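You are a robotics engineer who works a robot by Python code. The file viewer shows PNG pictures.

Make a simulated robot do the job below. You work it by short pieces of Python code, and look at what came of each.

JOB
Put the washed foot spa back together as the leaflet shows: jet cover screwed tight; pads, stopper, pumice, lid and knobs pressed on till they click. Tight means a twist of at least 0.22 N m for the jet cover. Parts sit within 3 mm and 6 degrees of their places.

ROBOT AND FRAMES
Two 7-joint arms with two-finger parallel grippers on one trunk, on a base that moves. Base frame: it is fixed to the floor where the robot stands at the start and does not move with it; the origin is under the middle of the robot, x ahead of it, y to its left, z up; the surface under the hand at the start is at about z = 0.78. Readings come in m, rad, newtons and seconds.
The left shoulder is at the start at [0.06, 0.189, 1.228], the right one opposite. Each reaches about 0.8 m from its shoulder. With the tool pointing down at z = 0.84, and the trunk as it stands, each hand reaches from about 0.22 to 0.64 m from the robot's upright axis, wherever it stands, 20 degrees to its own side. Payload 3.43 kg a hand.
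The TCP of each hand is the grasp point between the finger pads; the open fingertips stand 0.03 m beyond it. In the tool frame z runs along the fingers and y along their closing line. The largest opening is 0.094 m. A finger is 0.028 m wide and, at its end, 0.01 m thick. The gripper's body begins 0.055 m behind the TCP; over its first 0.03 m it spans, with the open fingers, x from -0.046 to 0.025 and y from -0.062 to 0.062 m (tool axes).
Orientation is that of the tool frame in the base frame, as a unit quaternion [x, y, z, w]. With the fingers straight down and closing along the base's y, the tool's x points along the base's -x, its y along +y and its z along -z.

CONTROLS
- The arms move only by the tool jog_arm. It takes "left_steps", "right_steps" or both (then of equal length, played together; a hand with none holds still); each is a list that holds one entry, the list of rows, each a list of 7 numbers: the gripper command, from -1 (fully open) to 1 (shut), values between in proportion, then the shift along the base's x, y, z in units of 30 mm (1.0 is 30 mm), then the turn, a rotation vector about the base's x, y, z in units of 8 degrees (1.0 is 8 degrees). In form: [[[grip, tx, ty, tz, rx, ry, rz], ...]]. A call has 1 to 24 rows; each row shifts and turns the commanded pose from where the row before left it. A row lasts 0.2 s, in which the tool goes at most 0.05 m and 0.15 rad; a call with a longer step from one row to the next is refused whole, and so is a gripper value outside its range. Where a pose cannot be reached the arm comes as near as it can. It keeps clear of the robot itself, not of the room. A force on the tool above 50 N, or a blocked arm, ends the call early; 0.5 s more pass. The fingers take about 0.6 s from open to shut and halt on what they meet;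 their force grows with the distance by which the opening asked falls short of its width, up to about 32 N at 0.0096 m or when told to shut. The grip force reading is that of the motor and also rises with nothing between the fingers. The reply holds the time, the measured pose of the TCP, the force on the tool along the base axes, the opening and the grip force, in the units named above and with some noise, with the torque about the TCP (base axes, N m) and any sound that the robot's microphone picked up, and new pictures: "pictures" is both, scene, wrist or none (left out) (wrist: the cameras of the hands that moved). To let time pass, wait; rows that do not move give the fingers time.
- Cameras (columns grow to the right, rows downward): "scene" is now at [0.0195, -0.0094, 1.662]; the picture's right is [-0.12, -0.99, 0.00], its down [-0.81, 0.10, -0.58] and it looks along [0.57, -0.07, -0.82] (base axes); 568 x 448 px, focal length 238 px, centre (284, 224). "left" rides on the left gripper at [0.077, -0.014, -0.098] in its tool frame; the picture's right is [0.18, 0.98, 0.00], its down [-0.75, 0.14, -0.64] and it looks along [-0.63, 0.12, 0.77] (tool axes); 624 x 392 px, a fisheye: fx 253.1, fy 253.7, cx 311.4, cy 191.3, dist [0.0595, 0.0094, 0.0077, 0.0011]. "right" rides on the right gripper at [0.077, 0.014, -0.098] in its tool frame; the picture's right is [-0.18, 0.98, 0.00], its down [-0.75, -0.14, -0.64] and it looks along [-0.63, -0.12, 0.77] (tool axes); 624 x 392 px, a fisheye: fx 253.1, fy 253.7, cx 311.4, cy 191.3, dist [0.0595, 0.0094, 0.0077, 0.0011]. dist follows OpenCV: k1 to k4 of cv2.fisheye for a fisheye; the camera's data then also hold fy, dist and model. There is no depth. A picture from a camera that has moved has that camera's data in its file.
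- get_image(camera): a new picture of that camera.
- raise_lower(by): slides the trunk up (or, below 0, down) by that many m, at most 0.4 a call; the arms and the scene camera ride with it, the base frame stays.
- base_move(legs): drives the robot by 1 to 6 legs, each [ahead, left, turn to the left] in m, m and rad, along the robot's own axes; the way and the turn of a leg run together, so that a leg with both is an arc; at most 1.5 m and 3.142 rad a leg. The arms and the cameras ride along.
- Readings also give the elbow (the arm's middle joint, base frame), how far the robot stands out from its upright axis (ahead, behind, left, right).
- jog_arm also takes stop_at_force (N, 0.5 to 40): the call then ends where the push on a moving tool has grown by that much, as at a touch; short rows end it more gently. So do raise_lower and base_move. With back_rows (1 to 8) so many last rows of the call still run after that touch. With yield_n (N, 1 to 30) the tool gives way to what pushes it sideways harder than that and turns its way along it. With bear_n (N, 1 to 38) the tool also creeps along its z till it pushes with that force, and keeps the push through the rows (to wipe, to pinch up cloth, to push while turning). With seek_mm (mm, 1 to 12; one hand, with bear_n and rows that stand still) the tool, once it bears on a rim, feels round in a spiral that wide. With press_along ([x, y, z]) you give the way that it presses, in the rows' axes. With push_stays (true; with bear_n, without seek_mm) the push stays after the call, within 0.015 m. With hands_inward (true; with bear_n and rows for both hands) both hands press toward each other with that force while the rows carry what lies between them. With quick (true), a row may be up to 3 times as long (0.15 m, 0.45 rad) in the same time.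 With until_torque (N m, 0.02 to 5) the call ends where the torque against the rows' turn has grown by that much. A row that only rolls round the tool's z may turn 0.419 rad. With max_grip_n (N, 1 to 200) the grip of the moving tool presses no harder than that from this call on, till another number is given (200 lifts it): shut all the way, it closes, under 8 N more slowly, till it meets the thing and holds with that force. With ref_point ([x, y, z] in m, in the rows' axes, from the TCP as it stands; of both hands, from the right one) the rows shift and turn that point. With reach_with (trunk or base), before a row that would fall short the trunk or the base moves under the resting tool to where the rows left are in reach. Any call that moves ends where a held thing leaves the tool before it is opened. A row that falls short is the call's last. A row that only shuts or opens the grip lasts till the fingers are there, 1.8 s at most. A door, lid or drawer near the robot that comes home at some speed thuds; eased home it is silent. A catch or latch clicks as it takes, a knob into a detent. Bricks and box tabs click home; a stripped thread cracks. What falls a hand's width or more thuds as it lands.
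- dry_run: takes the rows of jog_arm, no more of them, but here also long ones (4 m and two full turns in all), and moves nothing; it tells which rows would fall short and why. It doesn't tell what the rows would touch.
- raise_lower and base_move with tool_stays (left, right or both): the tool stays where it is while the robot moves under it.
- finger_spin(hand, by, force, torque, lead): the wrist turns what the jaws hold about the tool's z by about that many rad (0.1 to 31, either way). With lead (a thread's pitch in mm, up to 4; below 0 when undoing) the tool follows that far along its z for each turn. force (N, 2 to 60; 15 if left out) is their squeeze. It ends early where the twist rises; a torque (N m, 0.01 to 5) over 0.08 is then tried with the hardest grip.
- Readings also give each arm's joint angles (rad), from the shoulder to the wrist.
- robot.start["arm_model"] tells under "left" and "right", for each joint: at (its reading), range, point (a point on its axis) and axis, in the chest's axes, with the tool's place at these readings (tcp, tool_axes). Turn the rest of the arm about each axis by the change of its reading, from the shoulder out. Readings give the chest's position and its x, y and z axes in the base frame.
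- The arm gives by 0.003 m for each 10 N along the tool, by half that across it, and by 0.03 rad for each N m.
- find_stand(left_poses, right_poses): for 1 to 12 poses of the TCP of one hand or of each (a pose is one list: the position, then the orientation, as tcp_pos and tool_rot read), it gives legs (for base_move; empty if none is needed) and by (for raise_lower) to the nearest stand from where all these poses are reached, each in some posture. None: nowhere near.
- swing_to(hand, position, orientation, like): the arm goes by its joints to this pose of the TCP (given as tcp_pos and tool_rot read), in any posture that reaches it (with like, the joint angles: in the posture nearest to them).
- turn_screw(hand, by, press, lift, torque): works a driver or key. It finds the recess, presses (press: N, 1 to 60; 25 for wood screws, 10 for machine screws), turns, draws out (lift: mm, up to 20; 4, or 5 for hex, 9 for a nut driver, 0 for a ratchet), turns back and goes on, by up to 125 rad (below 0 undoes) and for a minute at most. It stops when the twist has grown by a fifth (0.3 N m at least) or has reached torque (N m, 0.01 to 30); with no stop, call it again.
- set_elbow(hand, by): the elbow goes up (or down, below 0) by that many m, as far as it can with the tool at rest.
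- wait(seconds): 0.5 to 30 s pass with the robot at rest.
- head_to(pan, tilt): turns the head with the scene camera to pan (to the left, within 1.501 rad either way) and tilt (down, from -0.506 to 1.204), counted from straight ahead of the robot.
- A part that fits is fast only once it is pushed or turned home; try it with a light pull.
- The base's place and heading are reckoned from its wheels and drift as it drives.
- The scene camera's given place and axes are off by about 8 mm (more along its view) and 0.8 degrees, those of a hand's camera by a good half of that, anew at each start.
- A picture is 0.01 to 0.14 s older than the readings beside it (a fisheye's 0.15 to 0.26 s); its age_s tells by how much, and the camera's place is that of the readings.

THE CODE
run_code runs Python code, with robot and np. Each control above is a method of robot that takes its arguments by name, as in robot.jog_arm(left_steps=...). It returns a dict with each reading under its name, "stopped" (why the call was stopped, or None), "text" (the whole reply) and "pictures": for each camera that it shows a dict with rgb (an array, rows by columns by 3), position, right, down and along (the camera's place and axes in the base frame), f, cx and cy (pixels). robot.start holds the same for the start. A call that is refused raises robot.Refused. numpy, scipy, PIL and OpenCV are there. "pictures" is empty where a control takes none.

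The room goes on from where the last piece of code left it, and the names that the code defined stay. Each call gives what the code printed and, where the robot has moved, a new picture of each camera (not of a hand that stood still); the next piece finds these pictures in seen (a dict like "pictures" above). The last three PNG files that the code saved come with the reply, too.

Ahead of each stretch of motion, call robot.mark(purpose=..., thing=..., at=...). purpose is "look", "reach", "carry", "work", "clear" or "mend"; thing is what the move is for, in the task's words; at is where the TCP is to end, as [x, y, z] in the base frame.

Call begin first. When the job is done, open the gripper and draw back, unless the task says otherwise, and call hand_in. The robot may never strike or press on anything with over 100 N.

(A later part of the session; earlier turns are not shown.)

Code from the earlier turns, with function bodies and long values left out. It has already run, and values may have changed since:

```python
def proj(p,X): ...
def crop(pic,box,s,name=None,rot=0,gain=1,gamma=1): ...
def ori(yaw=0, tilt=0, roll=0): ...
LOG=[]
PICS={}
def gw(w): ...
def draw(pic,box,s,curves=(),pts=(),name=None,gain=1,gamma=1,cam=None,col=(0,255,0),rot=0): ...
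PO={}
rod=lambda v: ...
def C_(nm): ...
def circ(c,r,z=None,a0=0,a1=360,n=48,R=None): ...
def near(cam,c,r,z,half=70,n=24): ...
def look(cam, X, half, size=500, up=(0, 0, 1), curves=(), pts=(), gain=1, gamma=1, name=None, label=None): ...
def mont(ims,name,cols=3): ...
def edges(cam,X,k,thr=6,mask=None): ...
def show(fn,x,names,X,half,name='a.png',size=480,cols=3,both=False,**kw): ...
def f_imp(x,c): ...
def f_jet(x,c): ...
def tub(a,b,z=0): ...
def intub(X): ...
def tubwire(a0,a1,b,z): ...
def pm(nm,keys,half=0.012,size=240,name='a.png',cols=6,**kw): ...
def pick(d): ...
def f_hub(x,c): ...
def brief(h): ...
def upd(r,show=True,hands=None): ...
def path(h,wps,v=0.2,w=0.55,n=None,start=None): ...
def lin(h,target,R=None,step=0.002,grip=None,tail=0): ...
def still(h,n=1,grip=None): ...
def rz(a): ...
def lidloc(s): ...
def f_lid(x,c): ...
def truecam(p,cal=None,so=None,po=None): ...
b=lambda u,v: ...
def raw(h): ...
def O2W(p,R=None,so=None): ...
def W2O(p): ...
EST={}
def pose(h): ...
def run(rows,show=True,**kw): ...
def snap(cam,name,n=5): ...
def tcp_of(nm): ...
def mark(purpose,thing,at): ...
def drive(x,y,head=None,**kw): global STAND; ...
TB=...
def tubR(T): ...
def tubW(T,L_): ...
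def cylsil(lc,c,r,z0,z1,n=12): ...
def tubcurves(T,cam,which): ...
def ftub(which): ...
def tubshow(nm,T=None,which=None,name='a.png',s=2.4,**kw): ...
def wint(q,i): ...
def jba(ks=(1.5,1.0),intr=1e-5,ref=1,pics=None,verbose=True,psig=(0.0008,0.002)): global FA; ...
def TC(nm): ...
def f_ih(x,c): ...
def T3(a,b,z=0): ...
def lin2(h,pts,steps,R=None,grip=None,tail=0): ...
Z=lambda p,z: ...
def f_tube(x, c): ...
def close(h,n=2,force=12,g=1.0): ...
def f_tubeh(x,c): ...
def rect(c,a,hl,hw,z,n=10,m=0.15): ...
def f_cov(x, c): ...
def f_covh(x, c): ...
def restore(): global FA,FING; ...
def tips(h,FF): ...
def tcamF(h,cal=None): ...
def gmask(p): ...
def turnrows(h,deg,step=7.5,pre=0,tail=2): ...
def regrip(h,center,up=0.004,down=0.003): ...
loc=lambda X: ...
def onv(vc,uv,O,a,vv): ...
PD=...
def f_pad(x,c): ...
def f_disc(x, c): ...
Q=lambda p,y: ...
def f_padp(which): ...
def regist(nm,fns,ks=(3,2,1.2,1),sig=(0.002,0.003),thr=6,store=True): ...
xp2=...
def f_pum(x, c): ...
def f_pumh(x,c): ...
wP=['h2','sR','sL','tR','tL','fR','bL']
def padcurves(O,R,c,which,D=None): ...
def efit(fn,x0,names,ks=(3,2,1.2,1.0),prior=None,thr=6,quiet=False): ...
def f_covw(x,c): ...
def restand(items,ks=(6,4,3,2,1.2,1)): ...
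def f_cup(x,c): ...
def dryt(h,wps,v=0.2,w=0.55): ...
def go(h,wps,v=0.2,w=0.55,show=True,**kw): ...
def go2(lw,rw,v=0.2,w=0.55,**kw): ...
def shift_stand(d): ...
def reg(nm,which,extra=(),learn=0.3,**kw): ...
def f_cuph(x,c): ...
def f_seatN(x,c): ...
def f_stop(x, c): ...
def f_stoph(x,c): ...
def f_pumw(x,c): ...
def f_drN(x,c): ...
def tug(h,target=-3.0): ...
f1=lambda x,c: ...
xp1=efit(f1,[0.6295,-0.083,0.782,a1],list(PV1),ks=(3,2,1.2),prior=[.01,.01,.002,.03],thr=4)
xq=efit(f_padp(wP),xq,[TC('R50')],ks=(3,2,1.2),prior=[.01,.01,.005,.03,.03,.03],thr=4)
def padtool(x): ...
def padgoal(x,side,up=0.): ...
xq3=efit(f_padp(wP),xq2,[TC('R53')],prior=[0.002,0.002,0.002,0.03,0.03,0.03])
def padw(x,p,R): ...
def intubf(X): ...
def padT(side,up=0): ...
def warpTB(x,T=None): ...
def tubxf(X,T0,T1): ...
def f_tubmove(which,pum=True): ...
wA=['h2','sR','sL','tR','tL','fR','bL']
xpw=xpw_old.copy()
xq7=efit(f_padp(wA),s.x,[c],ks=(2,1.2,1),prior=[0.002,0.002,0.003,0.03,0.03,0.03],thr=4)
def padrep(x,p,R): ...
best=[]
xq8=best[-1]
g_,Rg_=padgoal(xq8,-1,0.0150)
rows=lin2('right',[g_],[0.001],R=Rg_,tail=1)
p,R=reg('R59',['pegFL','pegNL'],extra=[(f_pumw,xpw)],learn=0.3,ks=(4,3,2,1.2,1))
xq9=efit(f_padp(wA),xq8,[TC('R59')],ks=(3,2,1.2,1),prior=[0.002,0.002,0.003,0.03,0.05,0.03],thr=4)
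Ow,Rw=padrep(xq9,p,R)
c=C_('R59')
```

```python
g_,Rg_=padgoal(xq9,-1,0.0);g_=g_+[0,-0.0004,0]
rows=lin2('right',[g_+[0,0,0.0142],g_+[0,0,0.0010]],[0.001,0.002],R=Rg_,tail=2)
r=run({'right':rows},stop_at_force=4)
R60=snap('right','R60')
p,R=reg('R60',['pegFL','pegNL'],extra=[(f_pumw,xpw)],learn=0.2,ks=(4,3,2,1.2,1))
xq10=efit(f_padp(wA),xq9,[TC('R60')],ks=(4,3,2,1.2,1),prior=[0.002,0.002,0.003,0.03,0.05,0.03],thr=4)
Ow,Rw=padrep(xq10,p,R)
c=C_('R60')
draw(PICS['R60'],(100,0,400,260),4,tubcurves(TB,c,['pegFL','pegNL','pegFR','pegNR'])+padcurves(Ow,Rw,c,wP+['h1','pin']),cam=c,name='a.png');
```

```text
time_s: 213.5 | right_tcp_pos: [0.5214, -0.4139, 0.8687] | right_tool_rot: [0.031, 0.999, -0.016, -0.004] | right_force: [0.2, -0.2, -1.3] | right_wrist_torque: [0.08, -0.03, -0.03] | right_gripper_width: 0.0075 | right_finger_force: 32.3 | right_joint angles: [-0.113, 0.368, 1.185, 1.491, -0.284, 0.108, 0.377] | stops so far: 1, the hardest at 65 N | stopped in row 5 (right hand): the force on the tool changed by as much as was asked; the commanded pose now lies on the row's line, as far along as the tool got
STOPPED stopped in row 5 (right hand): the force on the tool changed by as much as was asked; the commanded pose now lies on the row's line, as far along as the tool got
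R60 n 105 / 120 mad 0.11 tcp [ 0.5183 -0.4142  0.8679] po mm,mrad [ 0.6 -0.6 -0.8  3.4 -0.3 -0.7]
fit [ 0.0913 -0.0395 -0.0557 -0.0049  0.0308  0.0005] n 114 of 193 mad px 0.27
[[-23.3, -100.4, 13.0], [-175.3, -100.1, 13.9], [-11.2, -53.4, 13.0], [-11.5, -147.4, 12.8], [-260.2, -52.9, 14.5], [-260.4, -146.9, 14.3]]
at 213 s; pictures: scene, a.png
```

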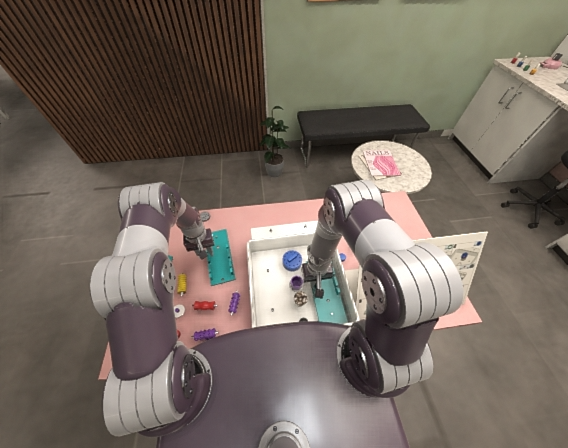

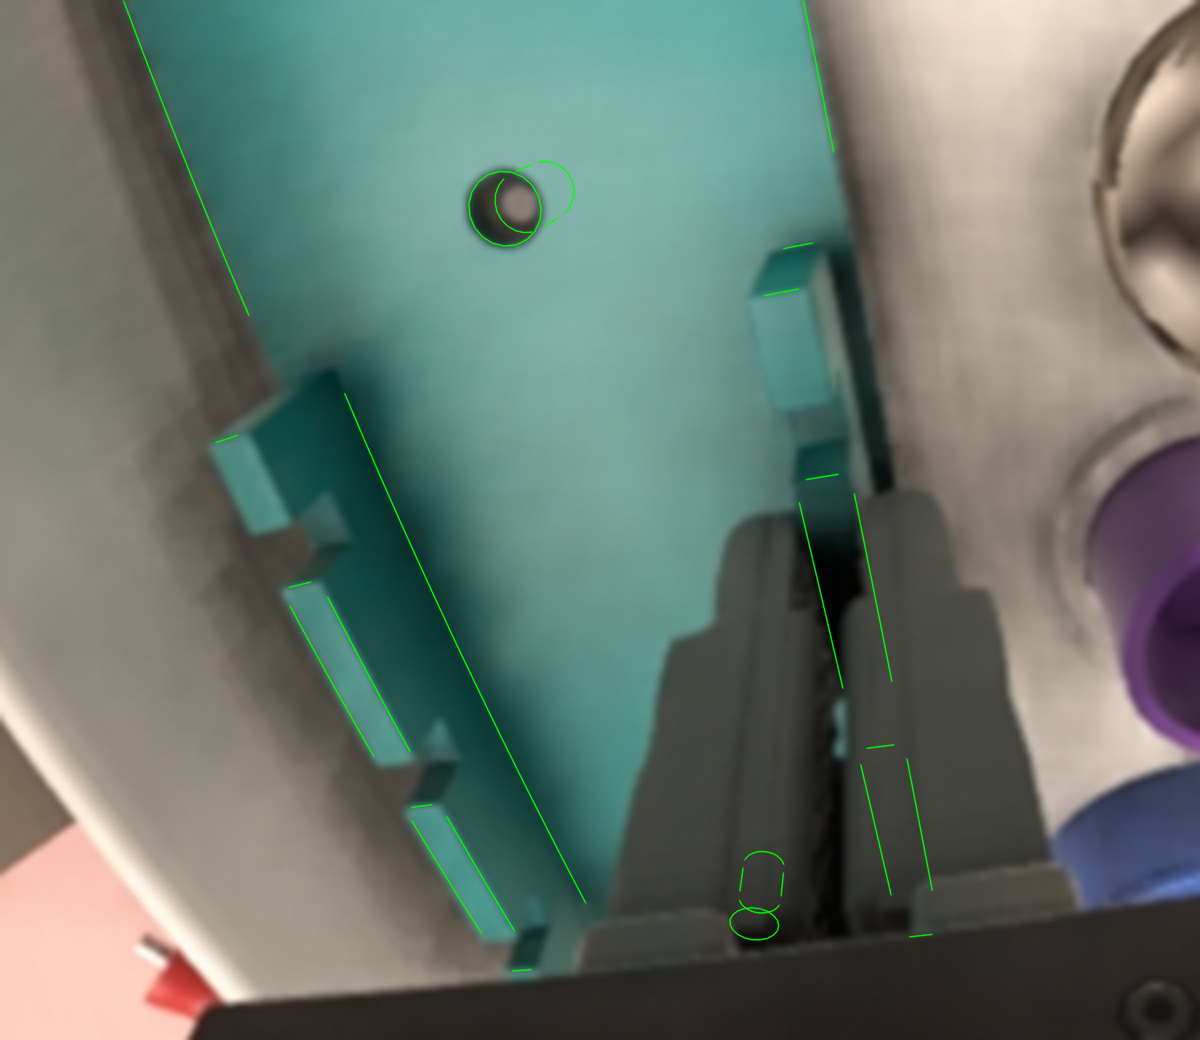

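```python
g_,Rg_=padgoal(xq10,-1,0.0)
rows=lin2('right',[g_+[0,0,0.0010]],[0.0018],R=Rg_,tail=2)
r=run({'right':rows},stop_at_force=7)
R61=snap('right','R61')
p,R=reg('R61',['pegFL','pegNL'],extra=[(f_pumw,xpw)],learn=0.2,ks=(4,3,2,1.2,1))
xq11=efit(f_padp(wA),xq10,[TC('R61')],ks=(4,3,2,1.2,1),prior=[0.002,0.002,0.003,0.03,0.05,0.03],thr=4)
Ow,Rw=padrep(xq11,p,R)
c=C_('R61')
draw(PICS['R61'],(100,0,400,260),4,tubcurves(TB,c,['pegFL','pegNL','pegFR','pegNR'])+padcurves(Ow,Rw,c,wP+['h1','pin']),cam=c,name='a.png');
```

```text
time_s: 215.6 | right_tcp_pos: [0.5223, -0.4132, 0.8572] | right_tool_rot: [0.026, 1.0, -0.014, -0.002] | right_force: [0.6, 0.6, 4.2] | right_mean force: [0.64, 0.59, 3.21] | right_wrist_torque: [0.1, 0.29, -0.07] | right_gripper_width: 0.0075 | right_finger_force: 31.8 | right_joint angles: [-0.113, 0.393, 1.216, 1.447, -0.314, 0.091, 0.396] | stops so far: 1, the hardest at 65 N
R61 n 84 / 120 mad 0.11 tcp [ 0.5182 -0.4136  0.8567] po mm,mrad [ 0.2 -0.4 -0.8  4.  -1.  -0.4]
fit [ 0.0913 -0.0397 -0.0554 -0.0052  0.0246 -0.0009] n 103 of 193 mad px 0.2
[[-22.8, -99.0, 2.4], [-174.8, -100.0, 2.4], [-11.1, -51.9, 2.4], [-10.5, -145.9, 2.4], [-260.1, -53.6, 2.4], [-259.5, -147.6, 2.4]]
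at 216 s; pictures: scene, right, a.png
```

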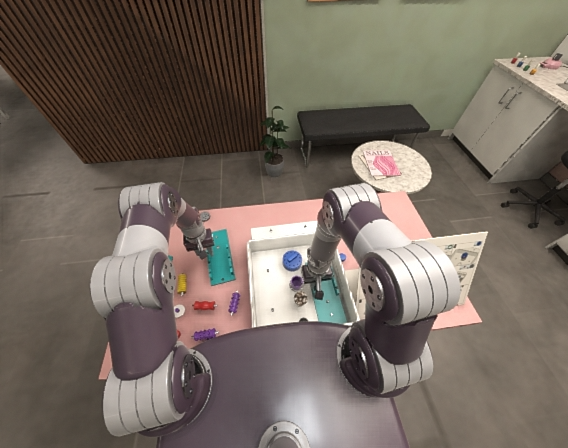

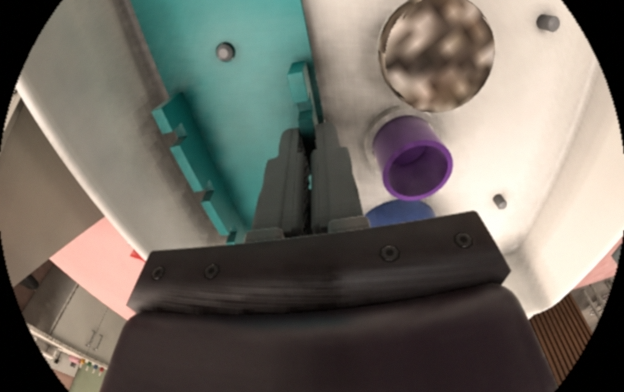

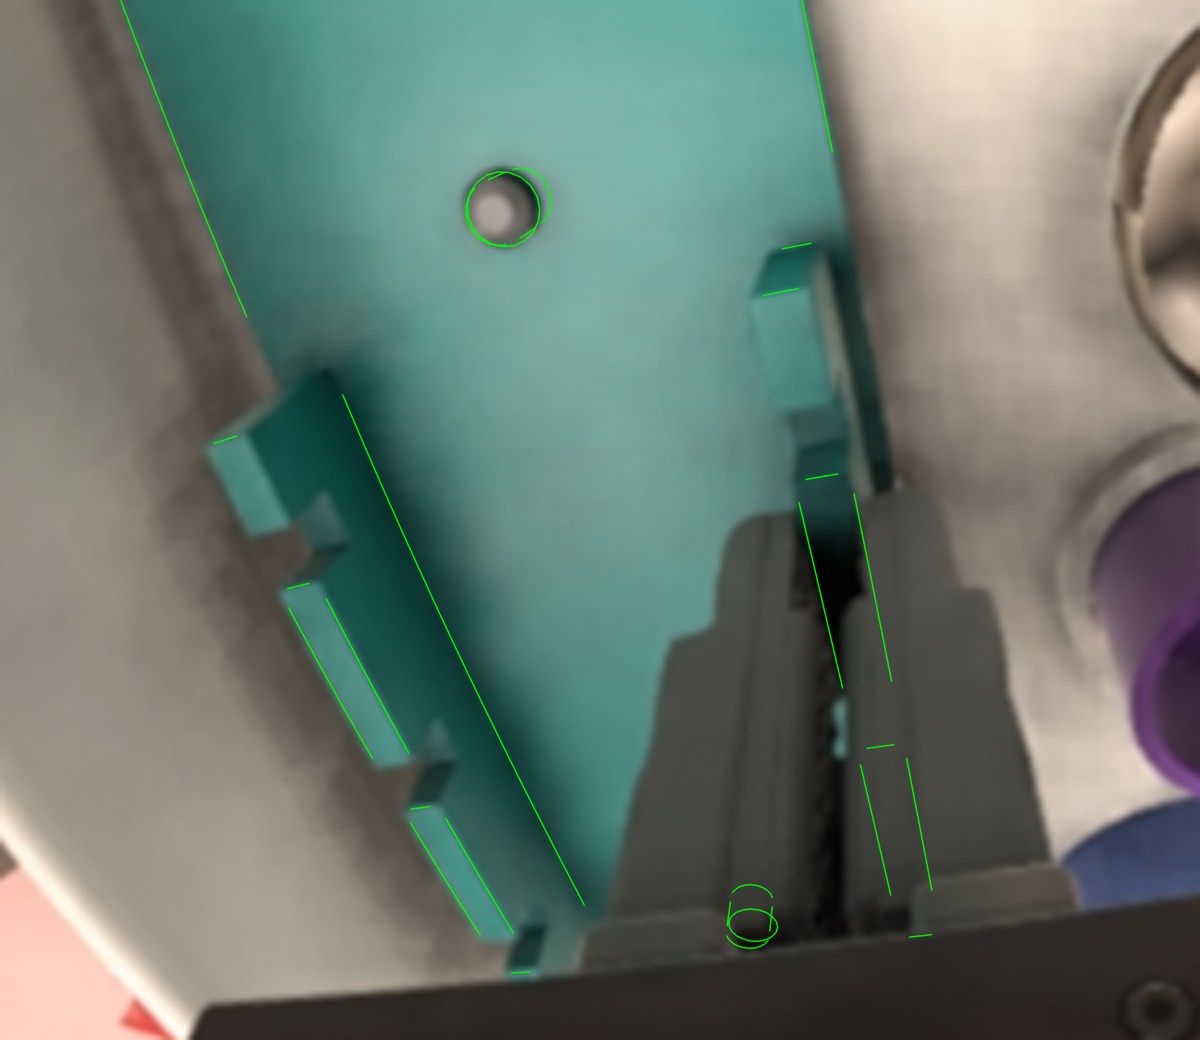

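```python
p=pose('right')[0]
mark('clear','right pad',Z(p,0.875))
r=run({'right':[[1,0,0,0.001/0.03,0,0,0]]+still('right',2,gw(0.02))})
p=pose('right')[0];Rp_=ori(np.degrees(TB['yaw']))
P_=T3(TB['ga']-0.088,-0.1,0.0023+0.0056+0.0335)
mark('reach','right pad',P_)
rows=lin2('right',[Z(p,0.875),Z(p,0.877),Z(P_,0.877),Z(P_,0.874),Z(P_,0.8425)],[0.009,0.002,0.014,0.003,0.012],tail=1)
rv=np.degrees((Rp_*pose('right')[1].inv()).as_rotvec())/8/3
for i in (4,5,6): rows[i][4:7]=rv.tolist()
print(np.round(rows,2))
r=run({'right':rows})
R62=snap('right','R62')
p,R=reg('R62',['pegFL','pegNL'],extra=[(f_pumw,xpw)],learn=0.2,ks=(4,3,2,1.2,1))
def padT(side,up=0): return np.r_[T3(TB['ga'],side*0.1,PD['th']+up),TB['yaw'],0,0]
wB=['h2','tR','tL','fR','fL','bL','bR']
xR=efit(f_padp(wB),padT(-1,0.002),['R62'],prior=[0.002,0.002,0.002,0.02,0.02,0.02],thr=4);print((intubf(xR[:3])*1000).round(1),(intubf(p)*1000).round(1))
c=C_('R62')
draw(PICS['R62'],(0,0,624,300),2.2,tubcurves(TB,c,['pegFL','pegNL','pegFR','pegNR'])+f_padp(wB)(xR,c),cam=c,name='a.png');
```

```text
time_s: 217.1 | right_tcp_pos: [0.521, -0.4145, 0.8567] | right_tool_rot: [0.026, 1.0, -0.016, 0.001] | right_force: [0.4, 0.8, 0.1] | right_mean force: [-0.35, 0.08, -0.08] | right_wrist_torque: [0.03, -0.01, 0.06] | right_gripper_width: 0.0205 | right_finger_force: 0.1 | right_joint angles: [-0.11, 0.382, 1.236, 1.435, -0.326, 0.091, 0.408] | stops so far: 1, the hardest at 65 N
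[[ 0.57  0.    0.    0.29  0.    0.    0.  ]
 [ 0.57  0.    0.    0.29  0.    0.    0.  ]
 [ 0.57  0.    0.    0.07  0.    0.    0.  ]
 [ 0.57  0.01 -0.45  0.    0.    0.    0.  ]
 [ 0.57  0.01 -0.45  0.    0.08  0.   -0.03]
 [ 0.57  0.01 -0.45  0.    0.08  0.   -0.03]
 [ 0.57  0.    0.   -0.1   0.08  0.   -0.03]
 [ 0.57  0.    0.   -0.35  0.    0.    0.  ]
 [ 0.57  0.    0.   -0.35  0.    0.    0.  ]
 [ 0.57  0.    0.   -0.35  0.    0.    0.  ]
 [ 0.57  0.    0.    0.    0.    0.    0.  ]]
time_s: 219.7 | right_tcp_pos: [0.5232, -0.4569, 0.8436] | right_tool_rot: [0.034, 0.999, -0.001, 0.001] | right_force: [0.0, 0.1, -0.4] | right_wrist_torque: [0.01, 0.01, 0.01] | right_gripper_width: 0.0205 | right_finger_force: 0.0 | right_joint angles: [0.061, 0.562, 1.047, 1.524, -0.194, 0.003, 0.12] | stops so far: 1, the hardest at 65 N
R62 n 58 / 120 mad 0.2 tcp [ 0.5211 -0.4539  0.838 ] po mm,mrad [  0.4   3.4  -5.7  -0.2 -14.3  -2. ]
fit [ 0.608  -0.4624  0.8007 -0.0837 -0.0216 -0.005 ] n 37 of 166 mad px 0.17
[ -21.5 -101.4    6.5] [-108.8  -99.    43.8]
at 220 s; pictures: scene, right, a.png
```

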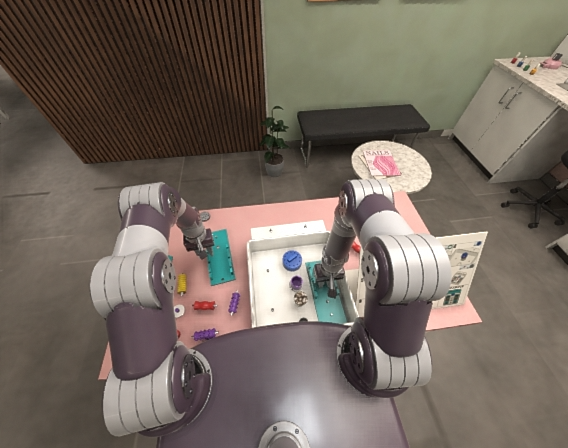

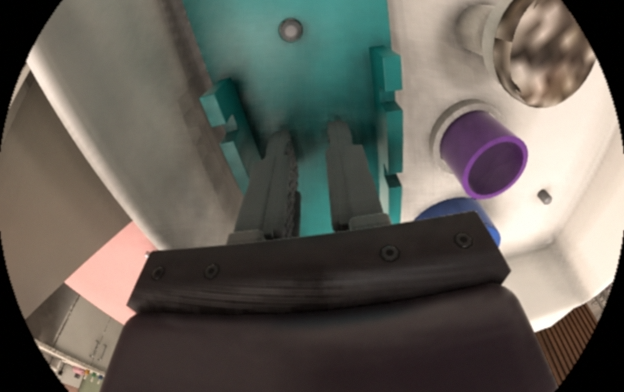

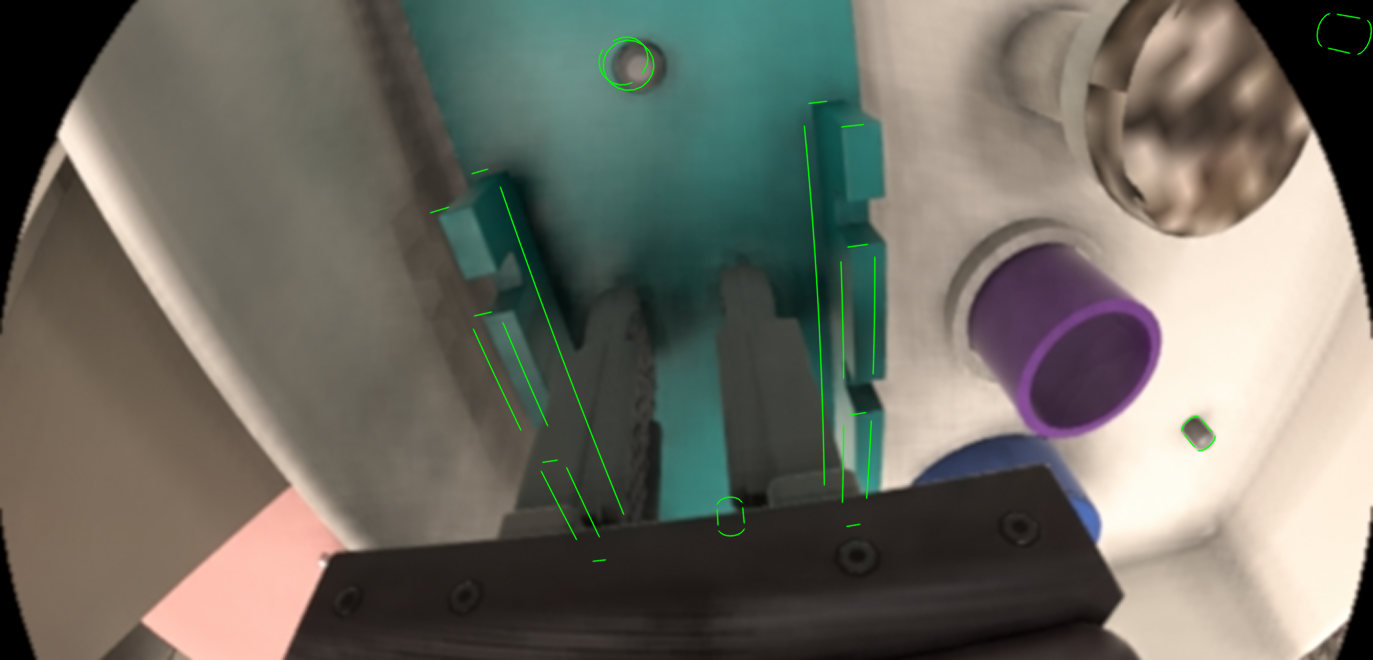

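```python
shift_stand(-0.2*np.array([0.0004,0.0034]));PO.pop('R62');EST.pop('right',None)
p=pose('right')[0];print(p)
mark('work','right pad',P_)
rows=lin2('right',[Z(p,0.8375),Z(p,0.8270)],[0.003,0.0018],tail=3)
r=run({'right':rows},stop_at_force=30)
```

```text
[ 0.5191 -0.4581  0.8436]
time_s: 222.1 | right_tcp_pos: [0.5264, -0.4549, 0.8364] | right_tool_rot: [0.034, 0.999, -0.001, 0.001] | right_force: [1.5, -0.1, 2.5] | right_wrist_torque: [0.01, 0.0, -0.01] | right_gripper_width: 0.0202 | right_finger_force: 0.1 | right_joint angles: [0.054, 0.579, 1.056, 1.496, -0.185, 0.003, 0.119] | stops so far: 1, the hardest at 65 N | stopped in row 10 (right hand): the force on the tool changed by as much as was asked; the commanded pose now lies on the row's line, as far along as the tool got
STOPPED stopped in row 10 (right hand): the force on the tool changed by as much as was asked; the commanded pose now lies on the row's line, as far along as the tool got
at 222 s; pictures: scene, right
```

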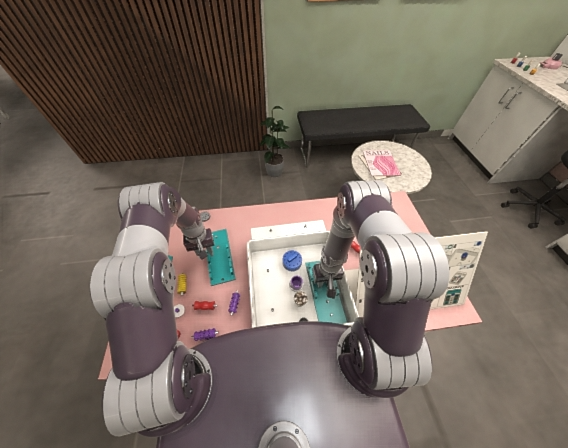

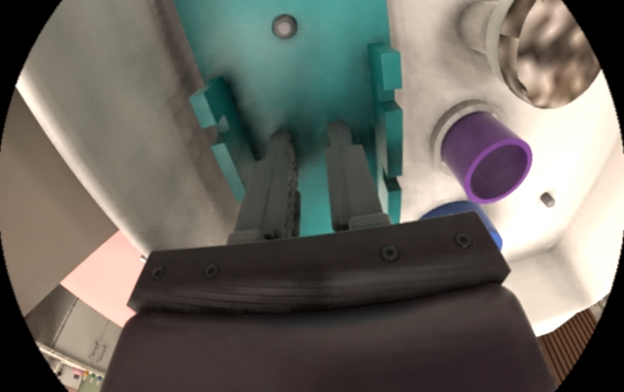

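```python
for l in LOG:
    if 128<l['time_s']<140 or 174<l['time_s']<186: print(l['time_s'],l['left_tcp_pos'],l['left_force'],l.get('left_mean force'),l['left_gripper_width'],'SNAP' if 'heard' in l['text'] else '',(l['stopped'] or '')[:30])
print(LOG[-1]['text'])
R63=snap('right','R63')
regist('R63',[(ftub(['pegFL']),TB),(f_seatN,None)],sig=(0.0015,0.002),thr=4)
c=C_('R63')
xR=efit(f_padp(wB),padT(-1,0.002),['R63'],ks=(5,4,3,2,1.2,1),prior=[0.003,0.003,0.003,0.02,0.02,0.02],thr=4);print((intubf(xR[:3])*1000).round(1))
draw(PICS['R63'],(0,0,624,300),2.4,tubcurves(TB,c,['pegFL','pegNL','pegFR','pegNR','seatT','post'])+f_padp(wB)(xR,c),cam=c,name='a.png');
crop(PICS['R63'],(160,0,460,200),5,name='b.png',gamma=0.7);
```

```text
128.7 [0.6308, -0.3434, 0.953] [0.4, -0.5, -0.1] None 0.0462  
130.6 [0.4735, -0.3378, 0.9529] [-0.9, -0.5, 0.8] None 0.0462  
132.8 [0.4754, -0.3401, 0.8861] [-0.1, 0.3, 0.0] None 0.0462  
135.8 [0.4756, -0.3413, 0.8748] [1.3, -2.9, -3.0] [2.41, -0.86, 2.69] 0.0462 SNAP stopped in row 13 (left hand):
136.7 [0.4756, -0.3413, 0.8748] [1.1, -2.8, -3.1] [1.08, -2.11, -2.39] 0.0462  
137.5 [0.4758, -0.3411, 0.8749] [-0.5, 0.2, 0.3] [0.31, -0.67, -0.7] 0.0611  
139.2 [0.4514, -0.2587, 0.9427] [0.5, -0.1, 0.2] None 0.0611  
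176.1 [0.4049, -0.3345, 0.8606] [0.5, -0.3, 0.1] None 0.015  
177.1 [0.4028, -0.3354, 0.8577] [-0.2, -0.4, -0.1] None 0.015  
179.2 [0.4026, -0.335, 0.8531] [-0.6, -0.2, -1.0] None 0.015  stopped in row 8 (left hand): 
181.8 [0.4016, -0.3358, 0.8465] [-3.9, 0.4, 7.8] [-3.36, 0.74, 9.32] 0.015 SNAP 
183.1 [0.4016, -0.3358, 0.8465] [2.7, -1.0, -4.0] [2.6, -0.9, -3.94] 0.015  
184.3 [0.4017, -0.3356, 0.8467] [0.2, -0.1, -1.1] [0.21, -0.36, -0.51] 0.0298  
time_s: 222.1
left_tcp_pos: [0.7216, -0.0357, 0.8707]
left_tool_rot: [-0.035, 0.999, 0.003, -0.001]
left_force: [-0.4, 0.0, 0.4]
left_wrist_torque: [-0.02, 0.0, -0.03]
left_gripper_width: 0.0298
left_finger_force: 0.1
left_joint angles: [0.089, 0.977, 0.435, 1.271, -0.01, 0.457, 0.072]
left_elbow: [0.5692, -0.038, 1.3014]
right_tcp_pos: [0.5264, -0.4549, 0.8364]
right_tool_rot: [0.034, 0.999, -0.001, 0.001]
right_force: [1.5, -0.1, 2.5]
right_wrist_torque: [0.01, 0.0, -0.01]
right_gripper_width: 0.0202
right_finger_force: 0.1
right_joint angles: [0.054, 0.579, 1.056, 1.496, -0.185, 0.003, 0.119]
right_elbow: [0.4869, -0.4495, 1.3117]
right joints allow a turn about the tool's z of: [5.934, -5.76]
trunk travel left (down, up): [-0.797, 0.193]
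robot x, y, heading: [0.1991, -0.225, -0.081]
stands out: [0.553, 0.24, 0.28, 0.26]
chest position: [0.2028, -0.2233, 1.223]
chest axes: [[0.9968, -0.0804, -0.0016], [0.0804, 0.9968, -0.0002], [0.0016, 0.0001, 1.0]]
head pan, tilt: [-0.12, 0.953]
stops so far: 1, the hardest at 65 N
stopped in row 10 (right hand): the force on the tool changed by as much as was asked; the commanded pose now lies on the row's line, as far along as the tool got
R63 n 47 / 78 mad 0.21 tcp [ 0.522  -0.4512  0.8336] po mm,mrad [  0.4   4.8  -2.2  -0.1   0.1 -11.1]
fit [ 0.6062 -0.4615  0.8014 -0.0805 -0.0157  0.0009] n 39 of 166 mad px 0.25
[ -23.4 -100.6    7.2]
at 222 s; pictures: a.png, b.png
```

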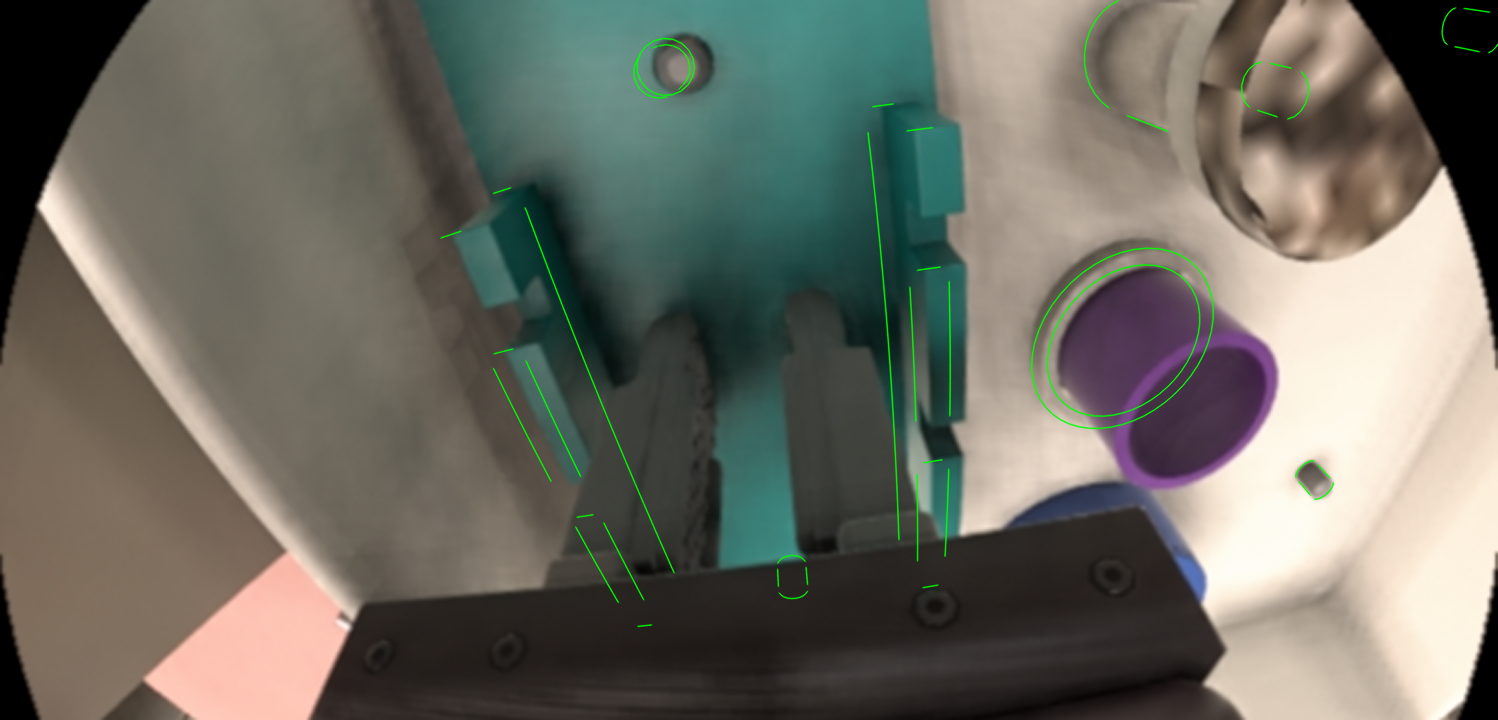

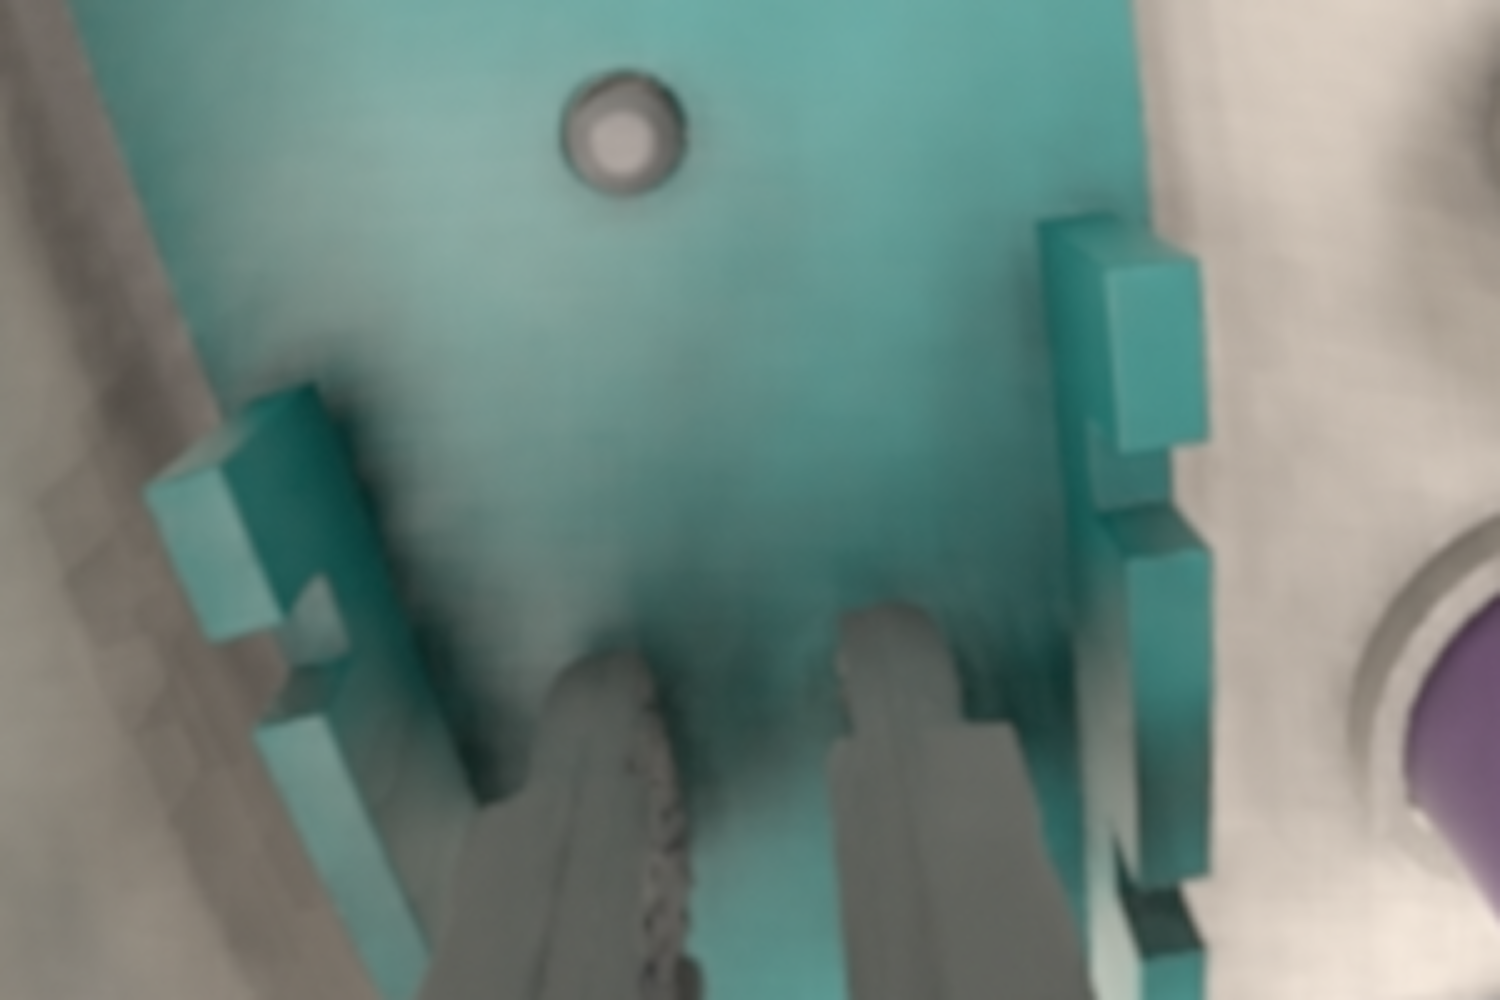

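```python
def f_postN(x,c):
    T=TB;R_=tubR(T);O=T3(0,0,0);lc={'position':(c['position']-O)@R_}
    return [X@R_.T+O for X in [near(lc,(T['pa'],0),T['pr'],0,70,14)]]
for nm in('R62','R63'):
    PO.pop(nm,None)
    regist(nm,[(f_padp(wB),padT(-1,0.002))],ks=(8,6,4,3,2,1.2,1),sig=(0.003,0.003),thr=3)
    regist(nm,[(f_padp(wB),padT(-1,0.002)),(ftub(['pegFL']),TB),(f_seatN,None),(f_postN,None)],ks=(2,1.2,1),sig=(0.003,0.004),thr=3)
c=C_('R63')
draw(PICS['R63'],(0,0,624,300),2.4,tubcurves(TB,c,['pegFL','pegNL','pegFR','pegNR','seat','post'])+f_padp(wB)(padT(-1,0.002),c)+f_pumw(xpw,c),cam=c,name='a.png');
```

```text
R62 n 86 / 166 mad 0.21 tcp [ 0.5188 -0.4568  0.8408] po mm,mrad [ -0.4   1.2  -1.9  -0.1  -0.  -12.2]
R62 n 137 / 258 mad 0.23 tcp [ 0.5188 -0.4571  0.8407] po mm,mrad [ 0.7 -0.7 -0.8 12.3 13.6 -5.2]
R63 n 84 / 166 mad 0.21 tcp [ 0.5217 -0.4552  0.835 ] po mm,mrad [ 0.1  0.8 -0.8 -0.   0.1 -9.7]
R63 n 136 / 258 mad 0.23 tcp [ 0.5219 -0.4554  0.8347] po mm,mrad [ 1.4 -1.2  0.1 11.5 14.2 -0.4]
at 222 s; pictures: a.png
```

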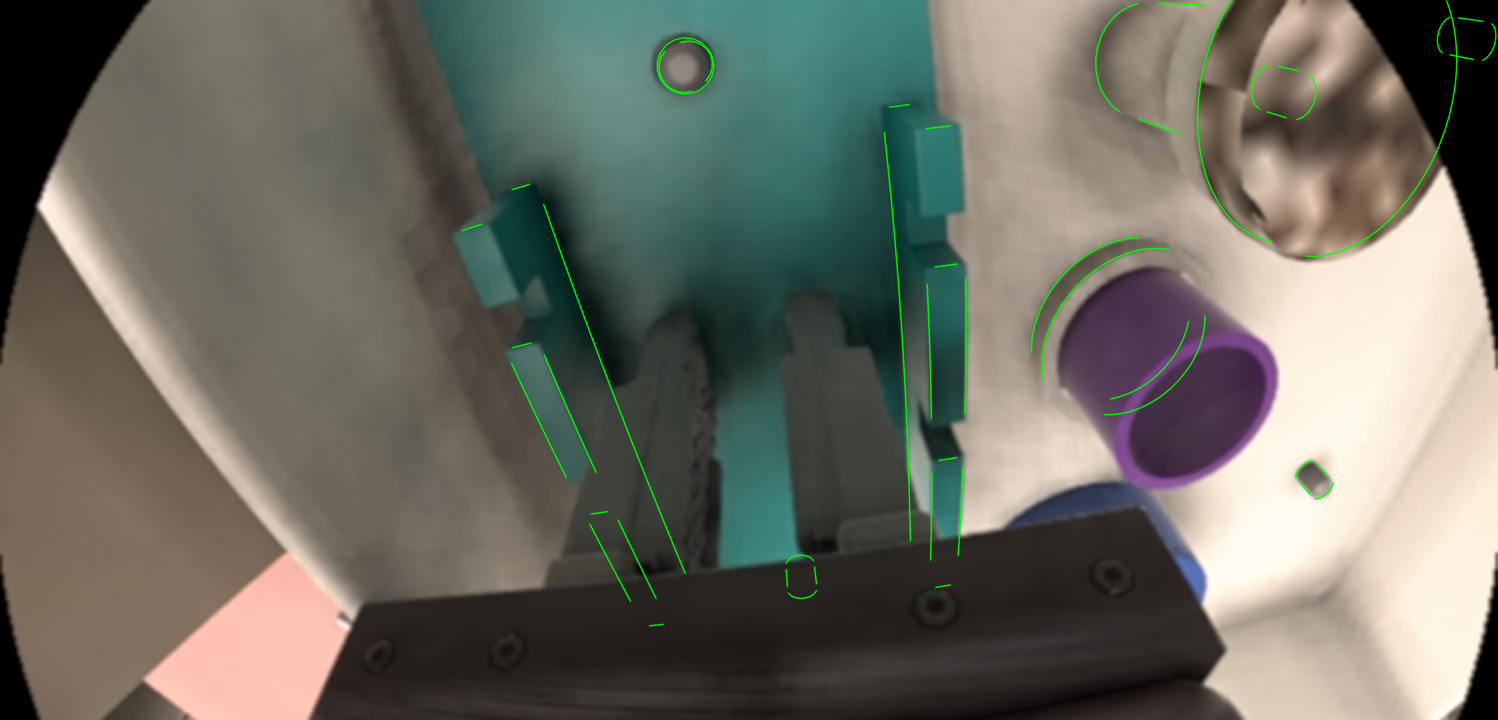

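```python
for n_ in('SEAT','JET','POST','DR'):
    v_=globals().get(n_);print(n_,v_)
SEAT=T3(TB['sa'],0,0);JET=T3(0,0,0);POST=T3(TB['pa'],0,0);DR=T3(TB['da'],0,0)
print('R30',tcp_of('R30')[0],'R29',tcp_of('R29')[0],xp1,xp2)
ims=[]
for nm in('R30','R31','R50','R51'):
    c=TC(nm);R_=rz(xq[3])@rod([xq[4],xq[5],0]);X=xq[:3]+R_@[-0.152,0,0]
    cs=[circ([-0.152,0,-t],PD['hr'])@R_.T+xq[:3] for t in(0,0.006,0.008)]
    ims+=[look(c,X,0.009,400,up=(1,0,0)),look(c,X,0.009,400,up=(1,0,0),curves=cs)]
mont(ims,'a.png',4)
ims=[]
for nm in PICS:
    if PICS[nm]['cam']=='left' and nm in('L2','L3','L4','L5','L9','L10','L15','L16','L17','L18','L27','L28','L33','L34','L35','L38','L43','L44','L45','L57'):
        c=C_(nm);X=np.array([0.66,-0.085,0.78]);uv=proj(c,X)
        if 40<uv[0]<590 and 10<uv[1]<250: ims.append(look(c,X,0.09,400))
mont(ims,'b.png',4)
```

```text
SEAT [ 0.5421 -0.347   0.7942]
JET [ 0.6367 -0.355   0.7942]
POST [ 0.4726 -0.3412  0.8339]
DR [ 0.4033 -0.3353  0.8041]
R30 [ 0.8925 -0.4331  0.8222] R29 [ 0.8944 -0.4331  0.8223] [ 0.6285 -0.0845  0.7839 -3.0759] [ 0.8457 -0.5233  0.7825 -1.6512  0.0123 -0.237   0.0473  0.0055 -0.2003  0.0363  0.0435  0.0276 -0.007  -0.137  -0.0273 -0.0449  0.0087  0.0056]
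at 222 s; pictures: a.png, b.png
```

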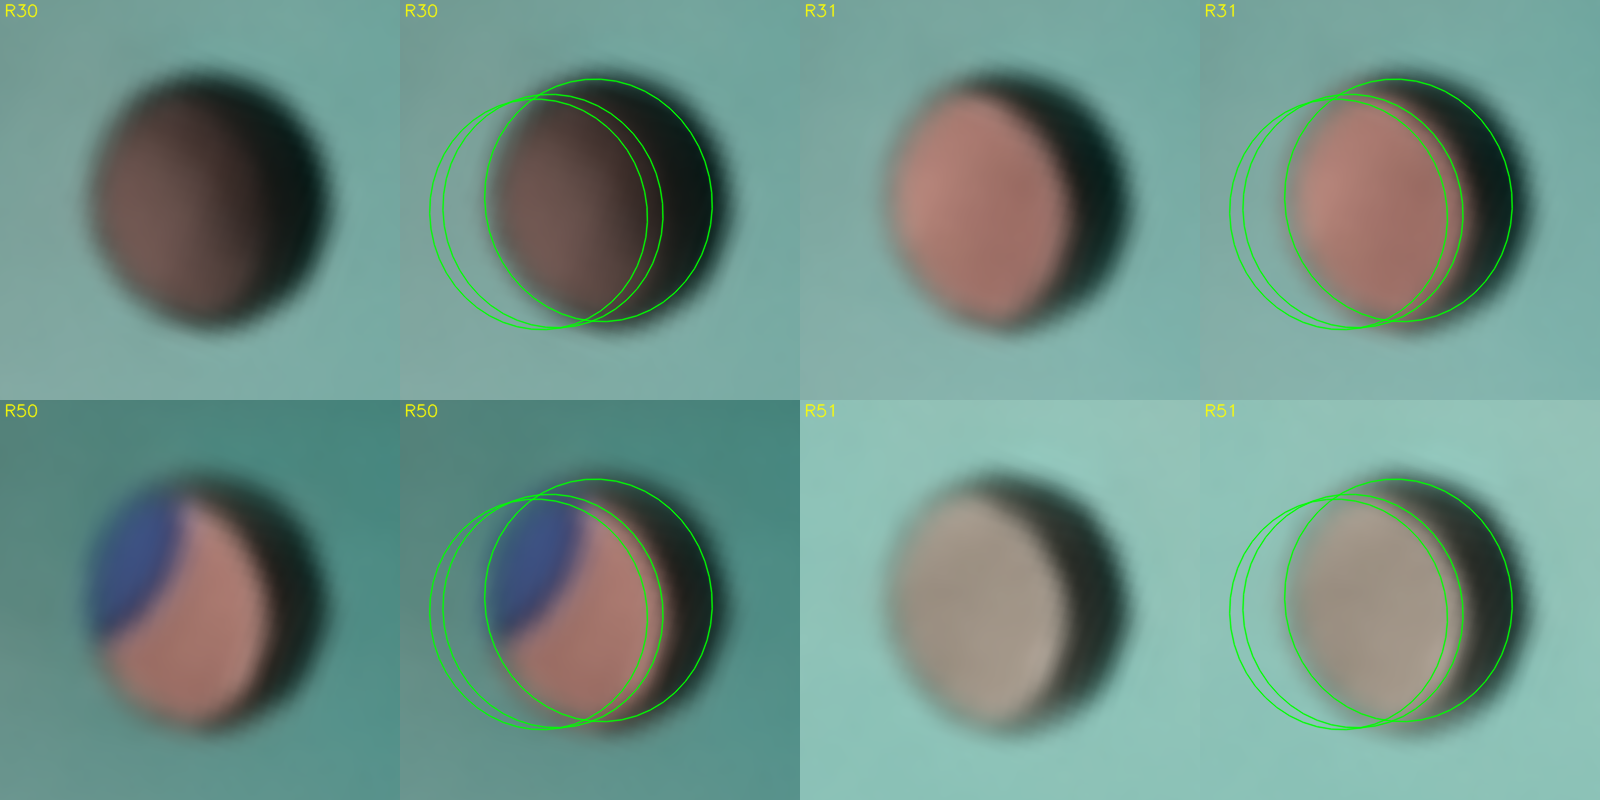

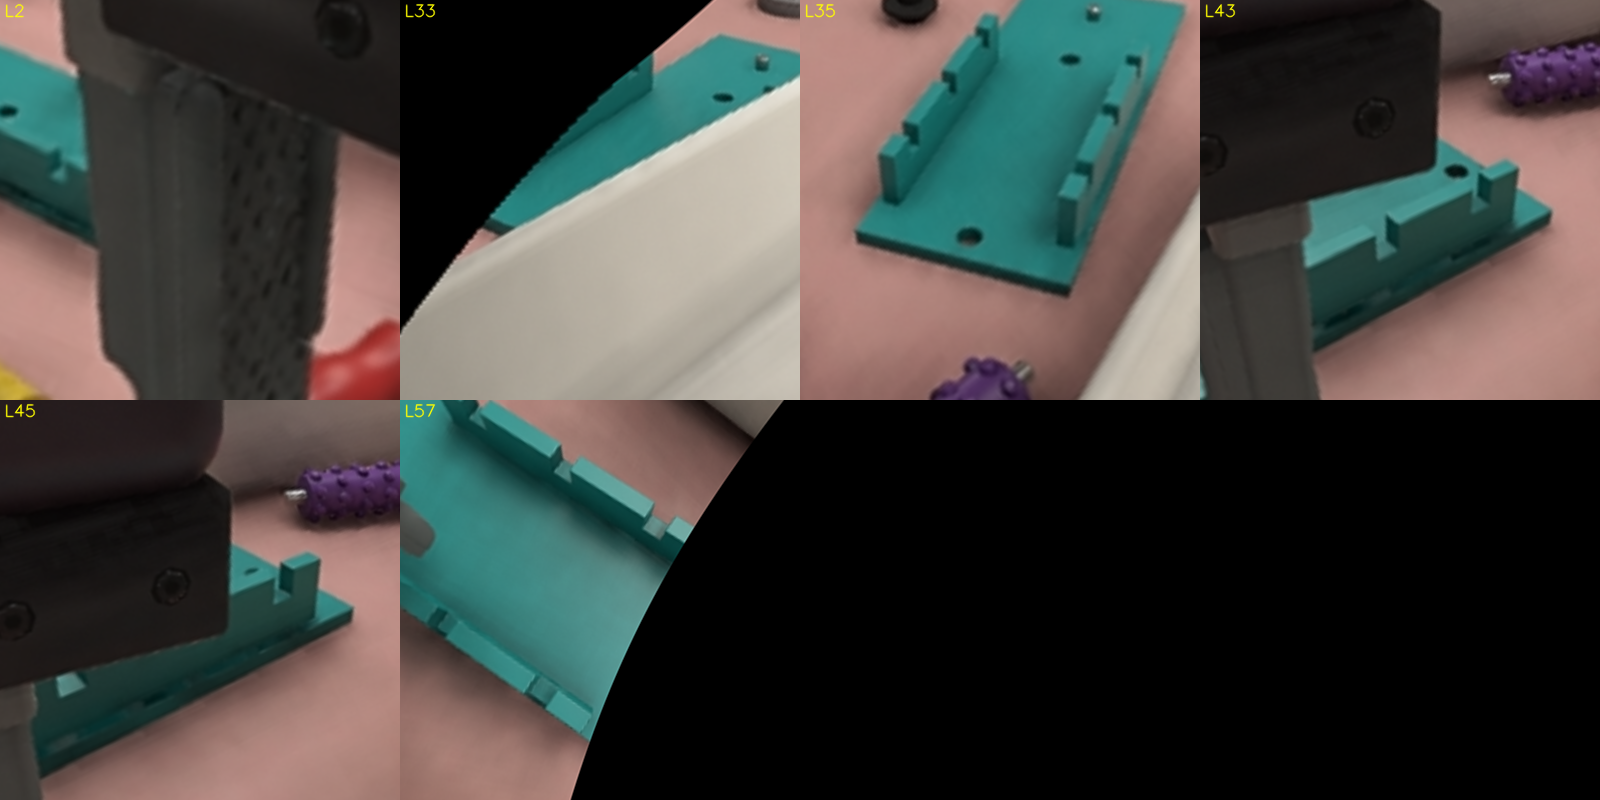

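```python
def f_floor(x,c): return tubcurves(TB,c,['pegFL'])+tubcurves(TB,c,['seat'])[:2]+f_postN(None,c)
for nm in('R62','R63'):
    PO.pop(nm,None)
    regist(nm,[(f_padp(wB),padT(-1,0.002))],ks=(8,6,4,3,2,1.2,1),sig=(0.003,0.003),thr=3)
    regist(nm,[(f_floor,None),(f_padp(['h2']),padT(-1,0.002))],ks=(3,2,1.2,1),sig=(0.002,0.005),thr=3)
    x_=efit(f_padp(wB+['sR']),padT(-1,0.002),[nm],ks=(2,1.2,1),prior=[0.003,0.003,0.003,0.02,0.03,0.03],thr=3)
    Rw=rz(x_[3])@rod([x_[4],x_[5],0])
    print([(intubf(x_[:3]+Rw@[u,v,-PD['th']])*1000).round(1).tolist() for u,v in [(0,0),(-0.152,0),(0.012,0.047),(0.012,-0.047),(-0.237,0.047),(-0.237,-0.047)]])
c=C_('R63')
draw(PICS['R63'],(0,0,624,300),2.4,f_floor(None,c)+f_padp(wB+['sR'])(x_,c)+f_pumw(xpw,c),cam=c,name='a.png');
S63=snap('scene','S63')
crop(PICS['S63'],(290,230,380,330),12,name='b.png');
```

```text
R62 n 86 / 166 mad 0.21 tcp [ 0.5188 -0.4568  0.8408] po mm,mrad [ -0.4   1.2  -1.9  -0.1  -0.  -12.2]
R62 n 107 / 112 mad 0.18 tcp [ 0.5186 -0.457   0.8409] po mm,mrad [ 0.4 -0.4 -0.7 10.1 12.1 -5.6]
fit [ 0.6061 -0.4601  0.8008 -0.063   0.0111  0.0131] n 95 of 190 mad px 0.23
[[-23.7, -99.1, 1.0], [-175.6, -100.2, 3.0], [-12.0, -52.1, 1.4], [-11.3, -146.1, 0.3], [-261.0, -53.8, 4.6], [-260.3, -147.8, 3.6]]
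R63 n 84 / 166 mad 0.21 tcp [ 0.5217 -0.4552  0.835 ] po mm,mrad [ 0.1  0.8 -0.8 -0.   0.1 -9.7]
R63 n 100 / 112 mad 0.17 tcp [ 0.5215 -0.4545  0.8343] po mm,mrad [-0.2  0.4 -1.4  4.7  0.2 -2. ]
fit [ 0.6067 -0.4594  0.8013 -0.0618  0.0055 -0.0029] n 94 of 190 mad px 0.2
[[-23.0, -98.5, 1.5], [-175.0, -99.7, 1.1], [-11.4, -51.4, 1.8], [-10.6, -145.4, 1.3], [-260.4, -53.4, 1.1], [-259.6, -147.4, 0.5]]
at 222 s; pictures: a.png, b.png
```

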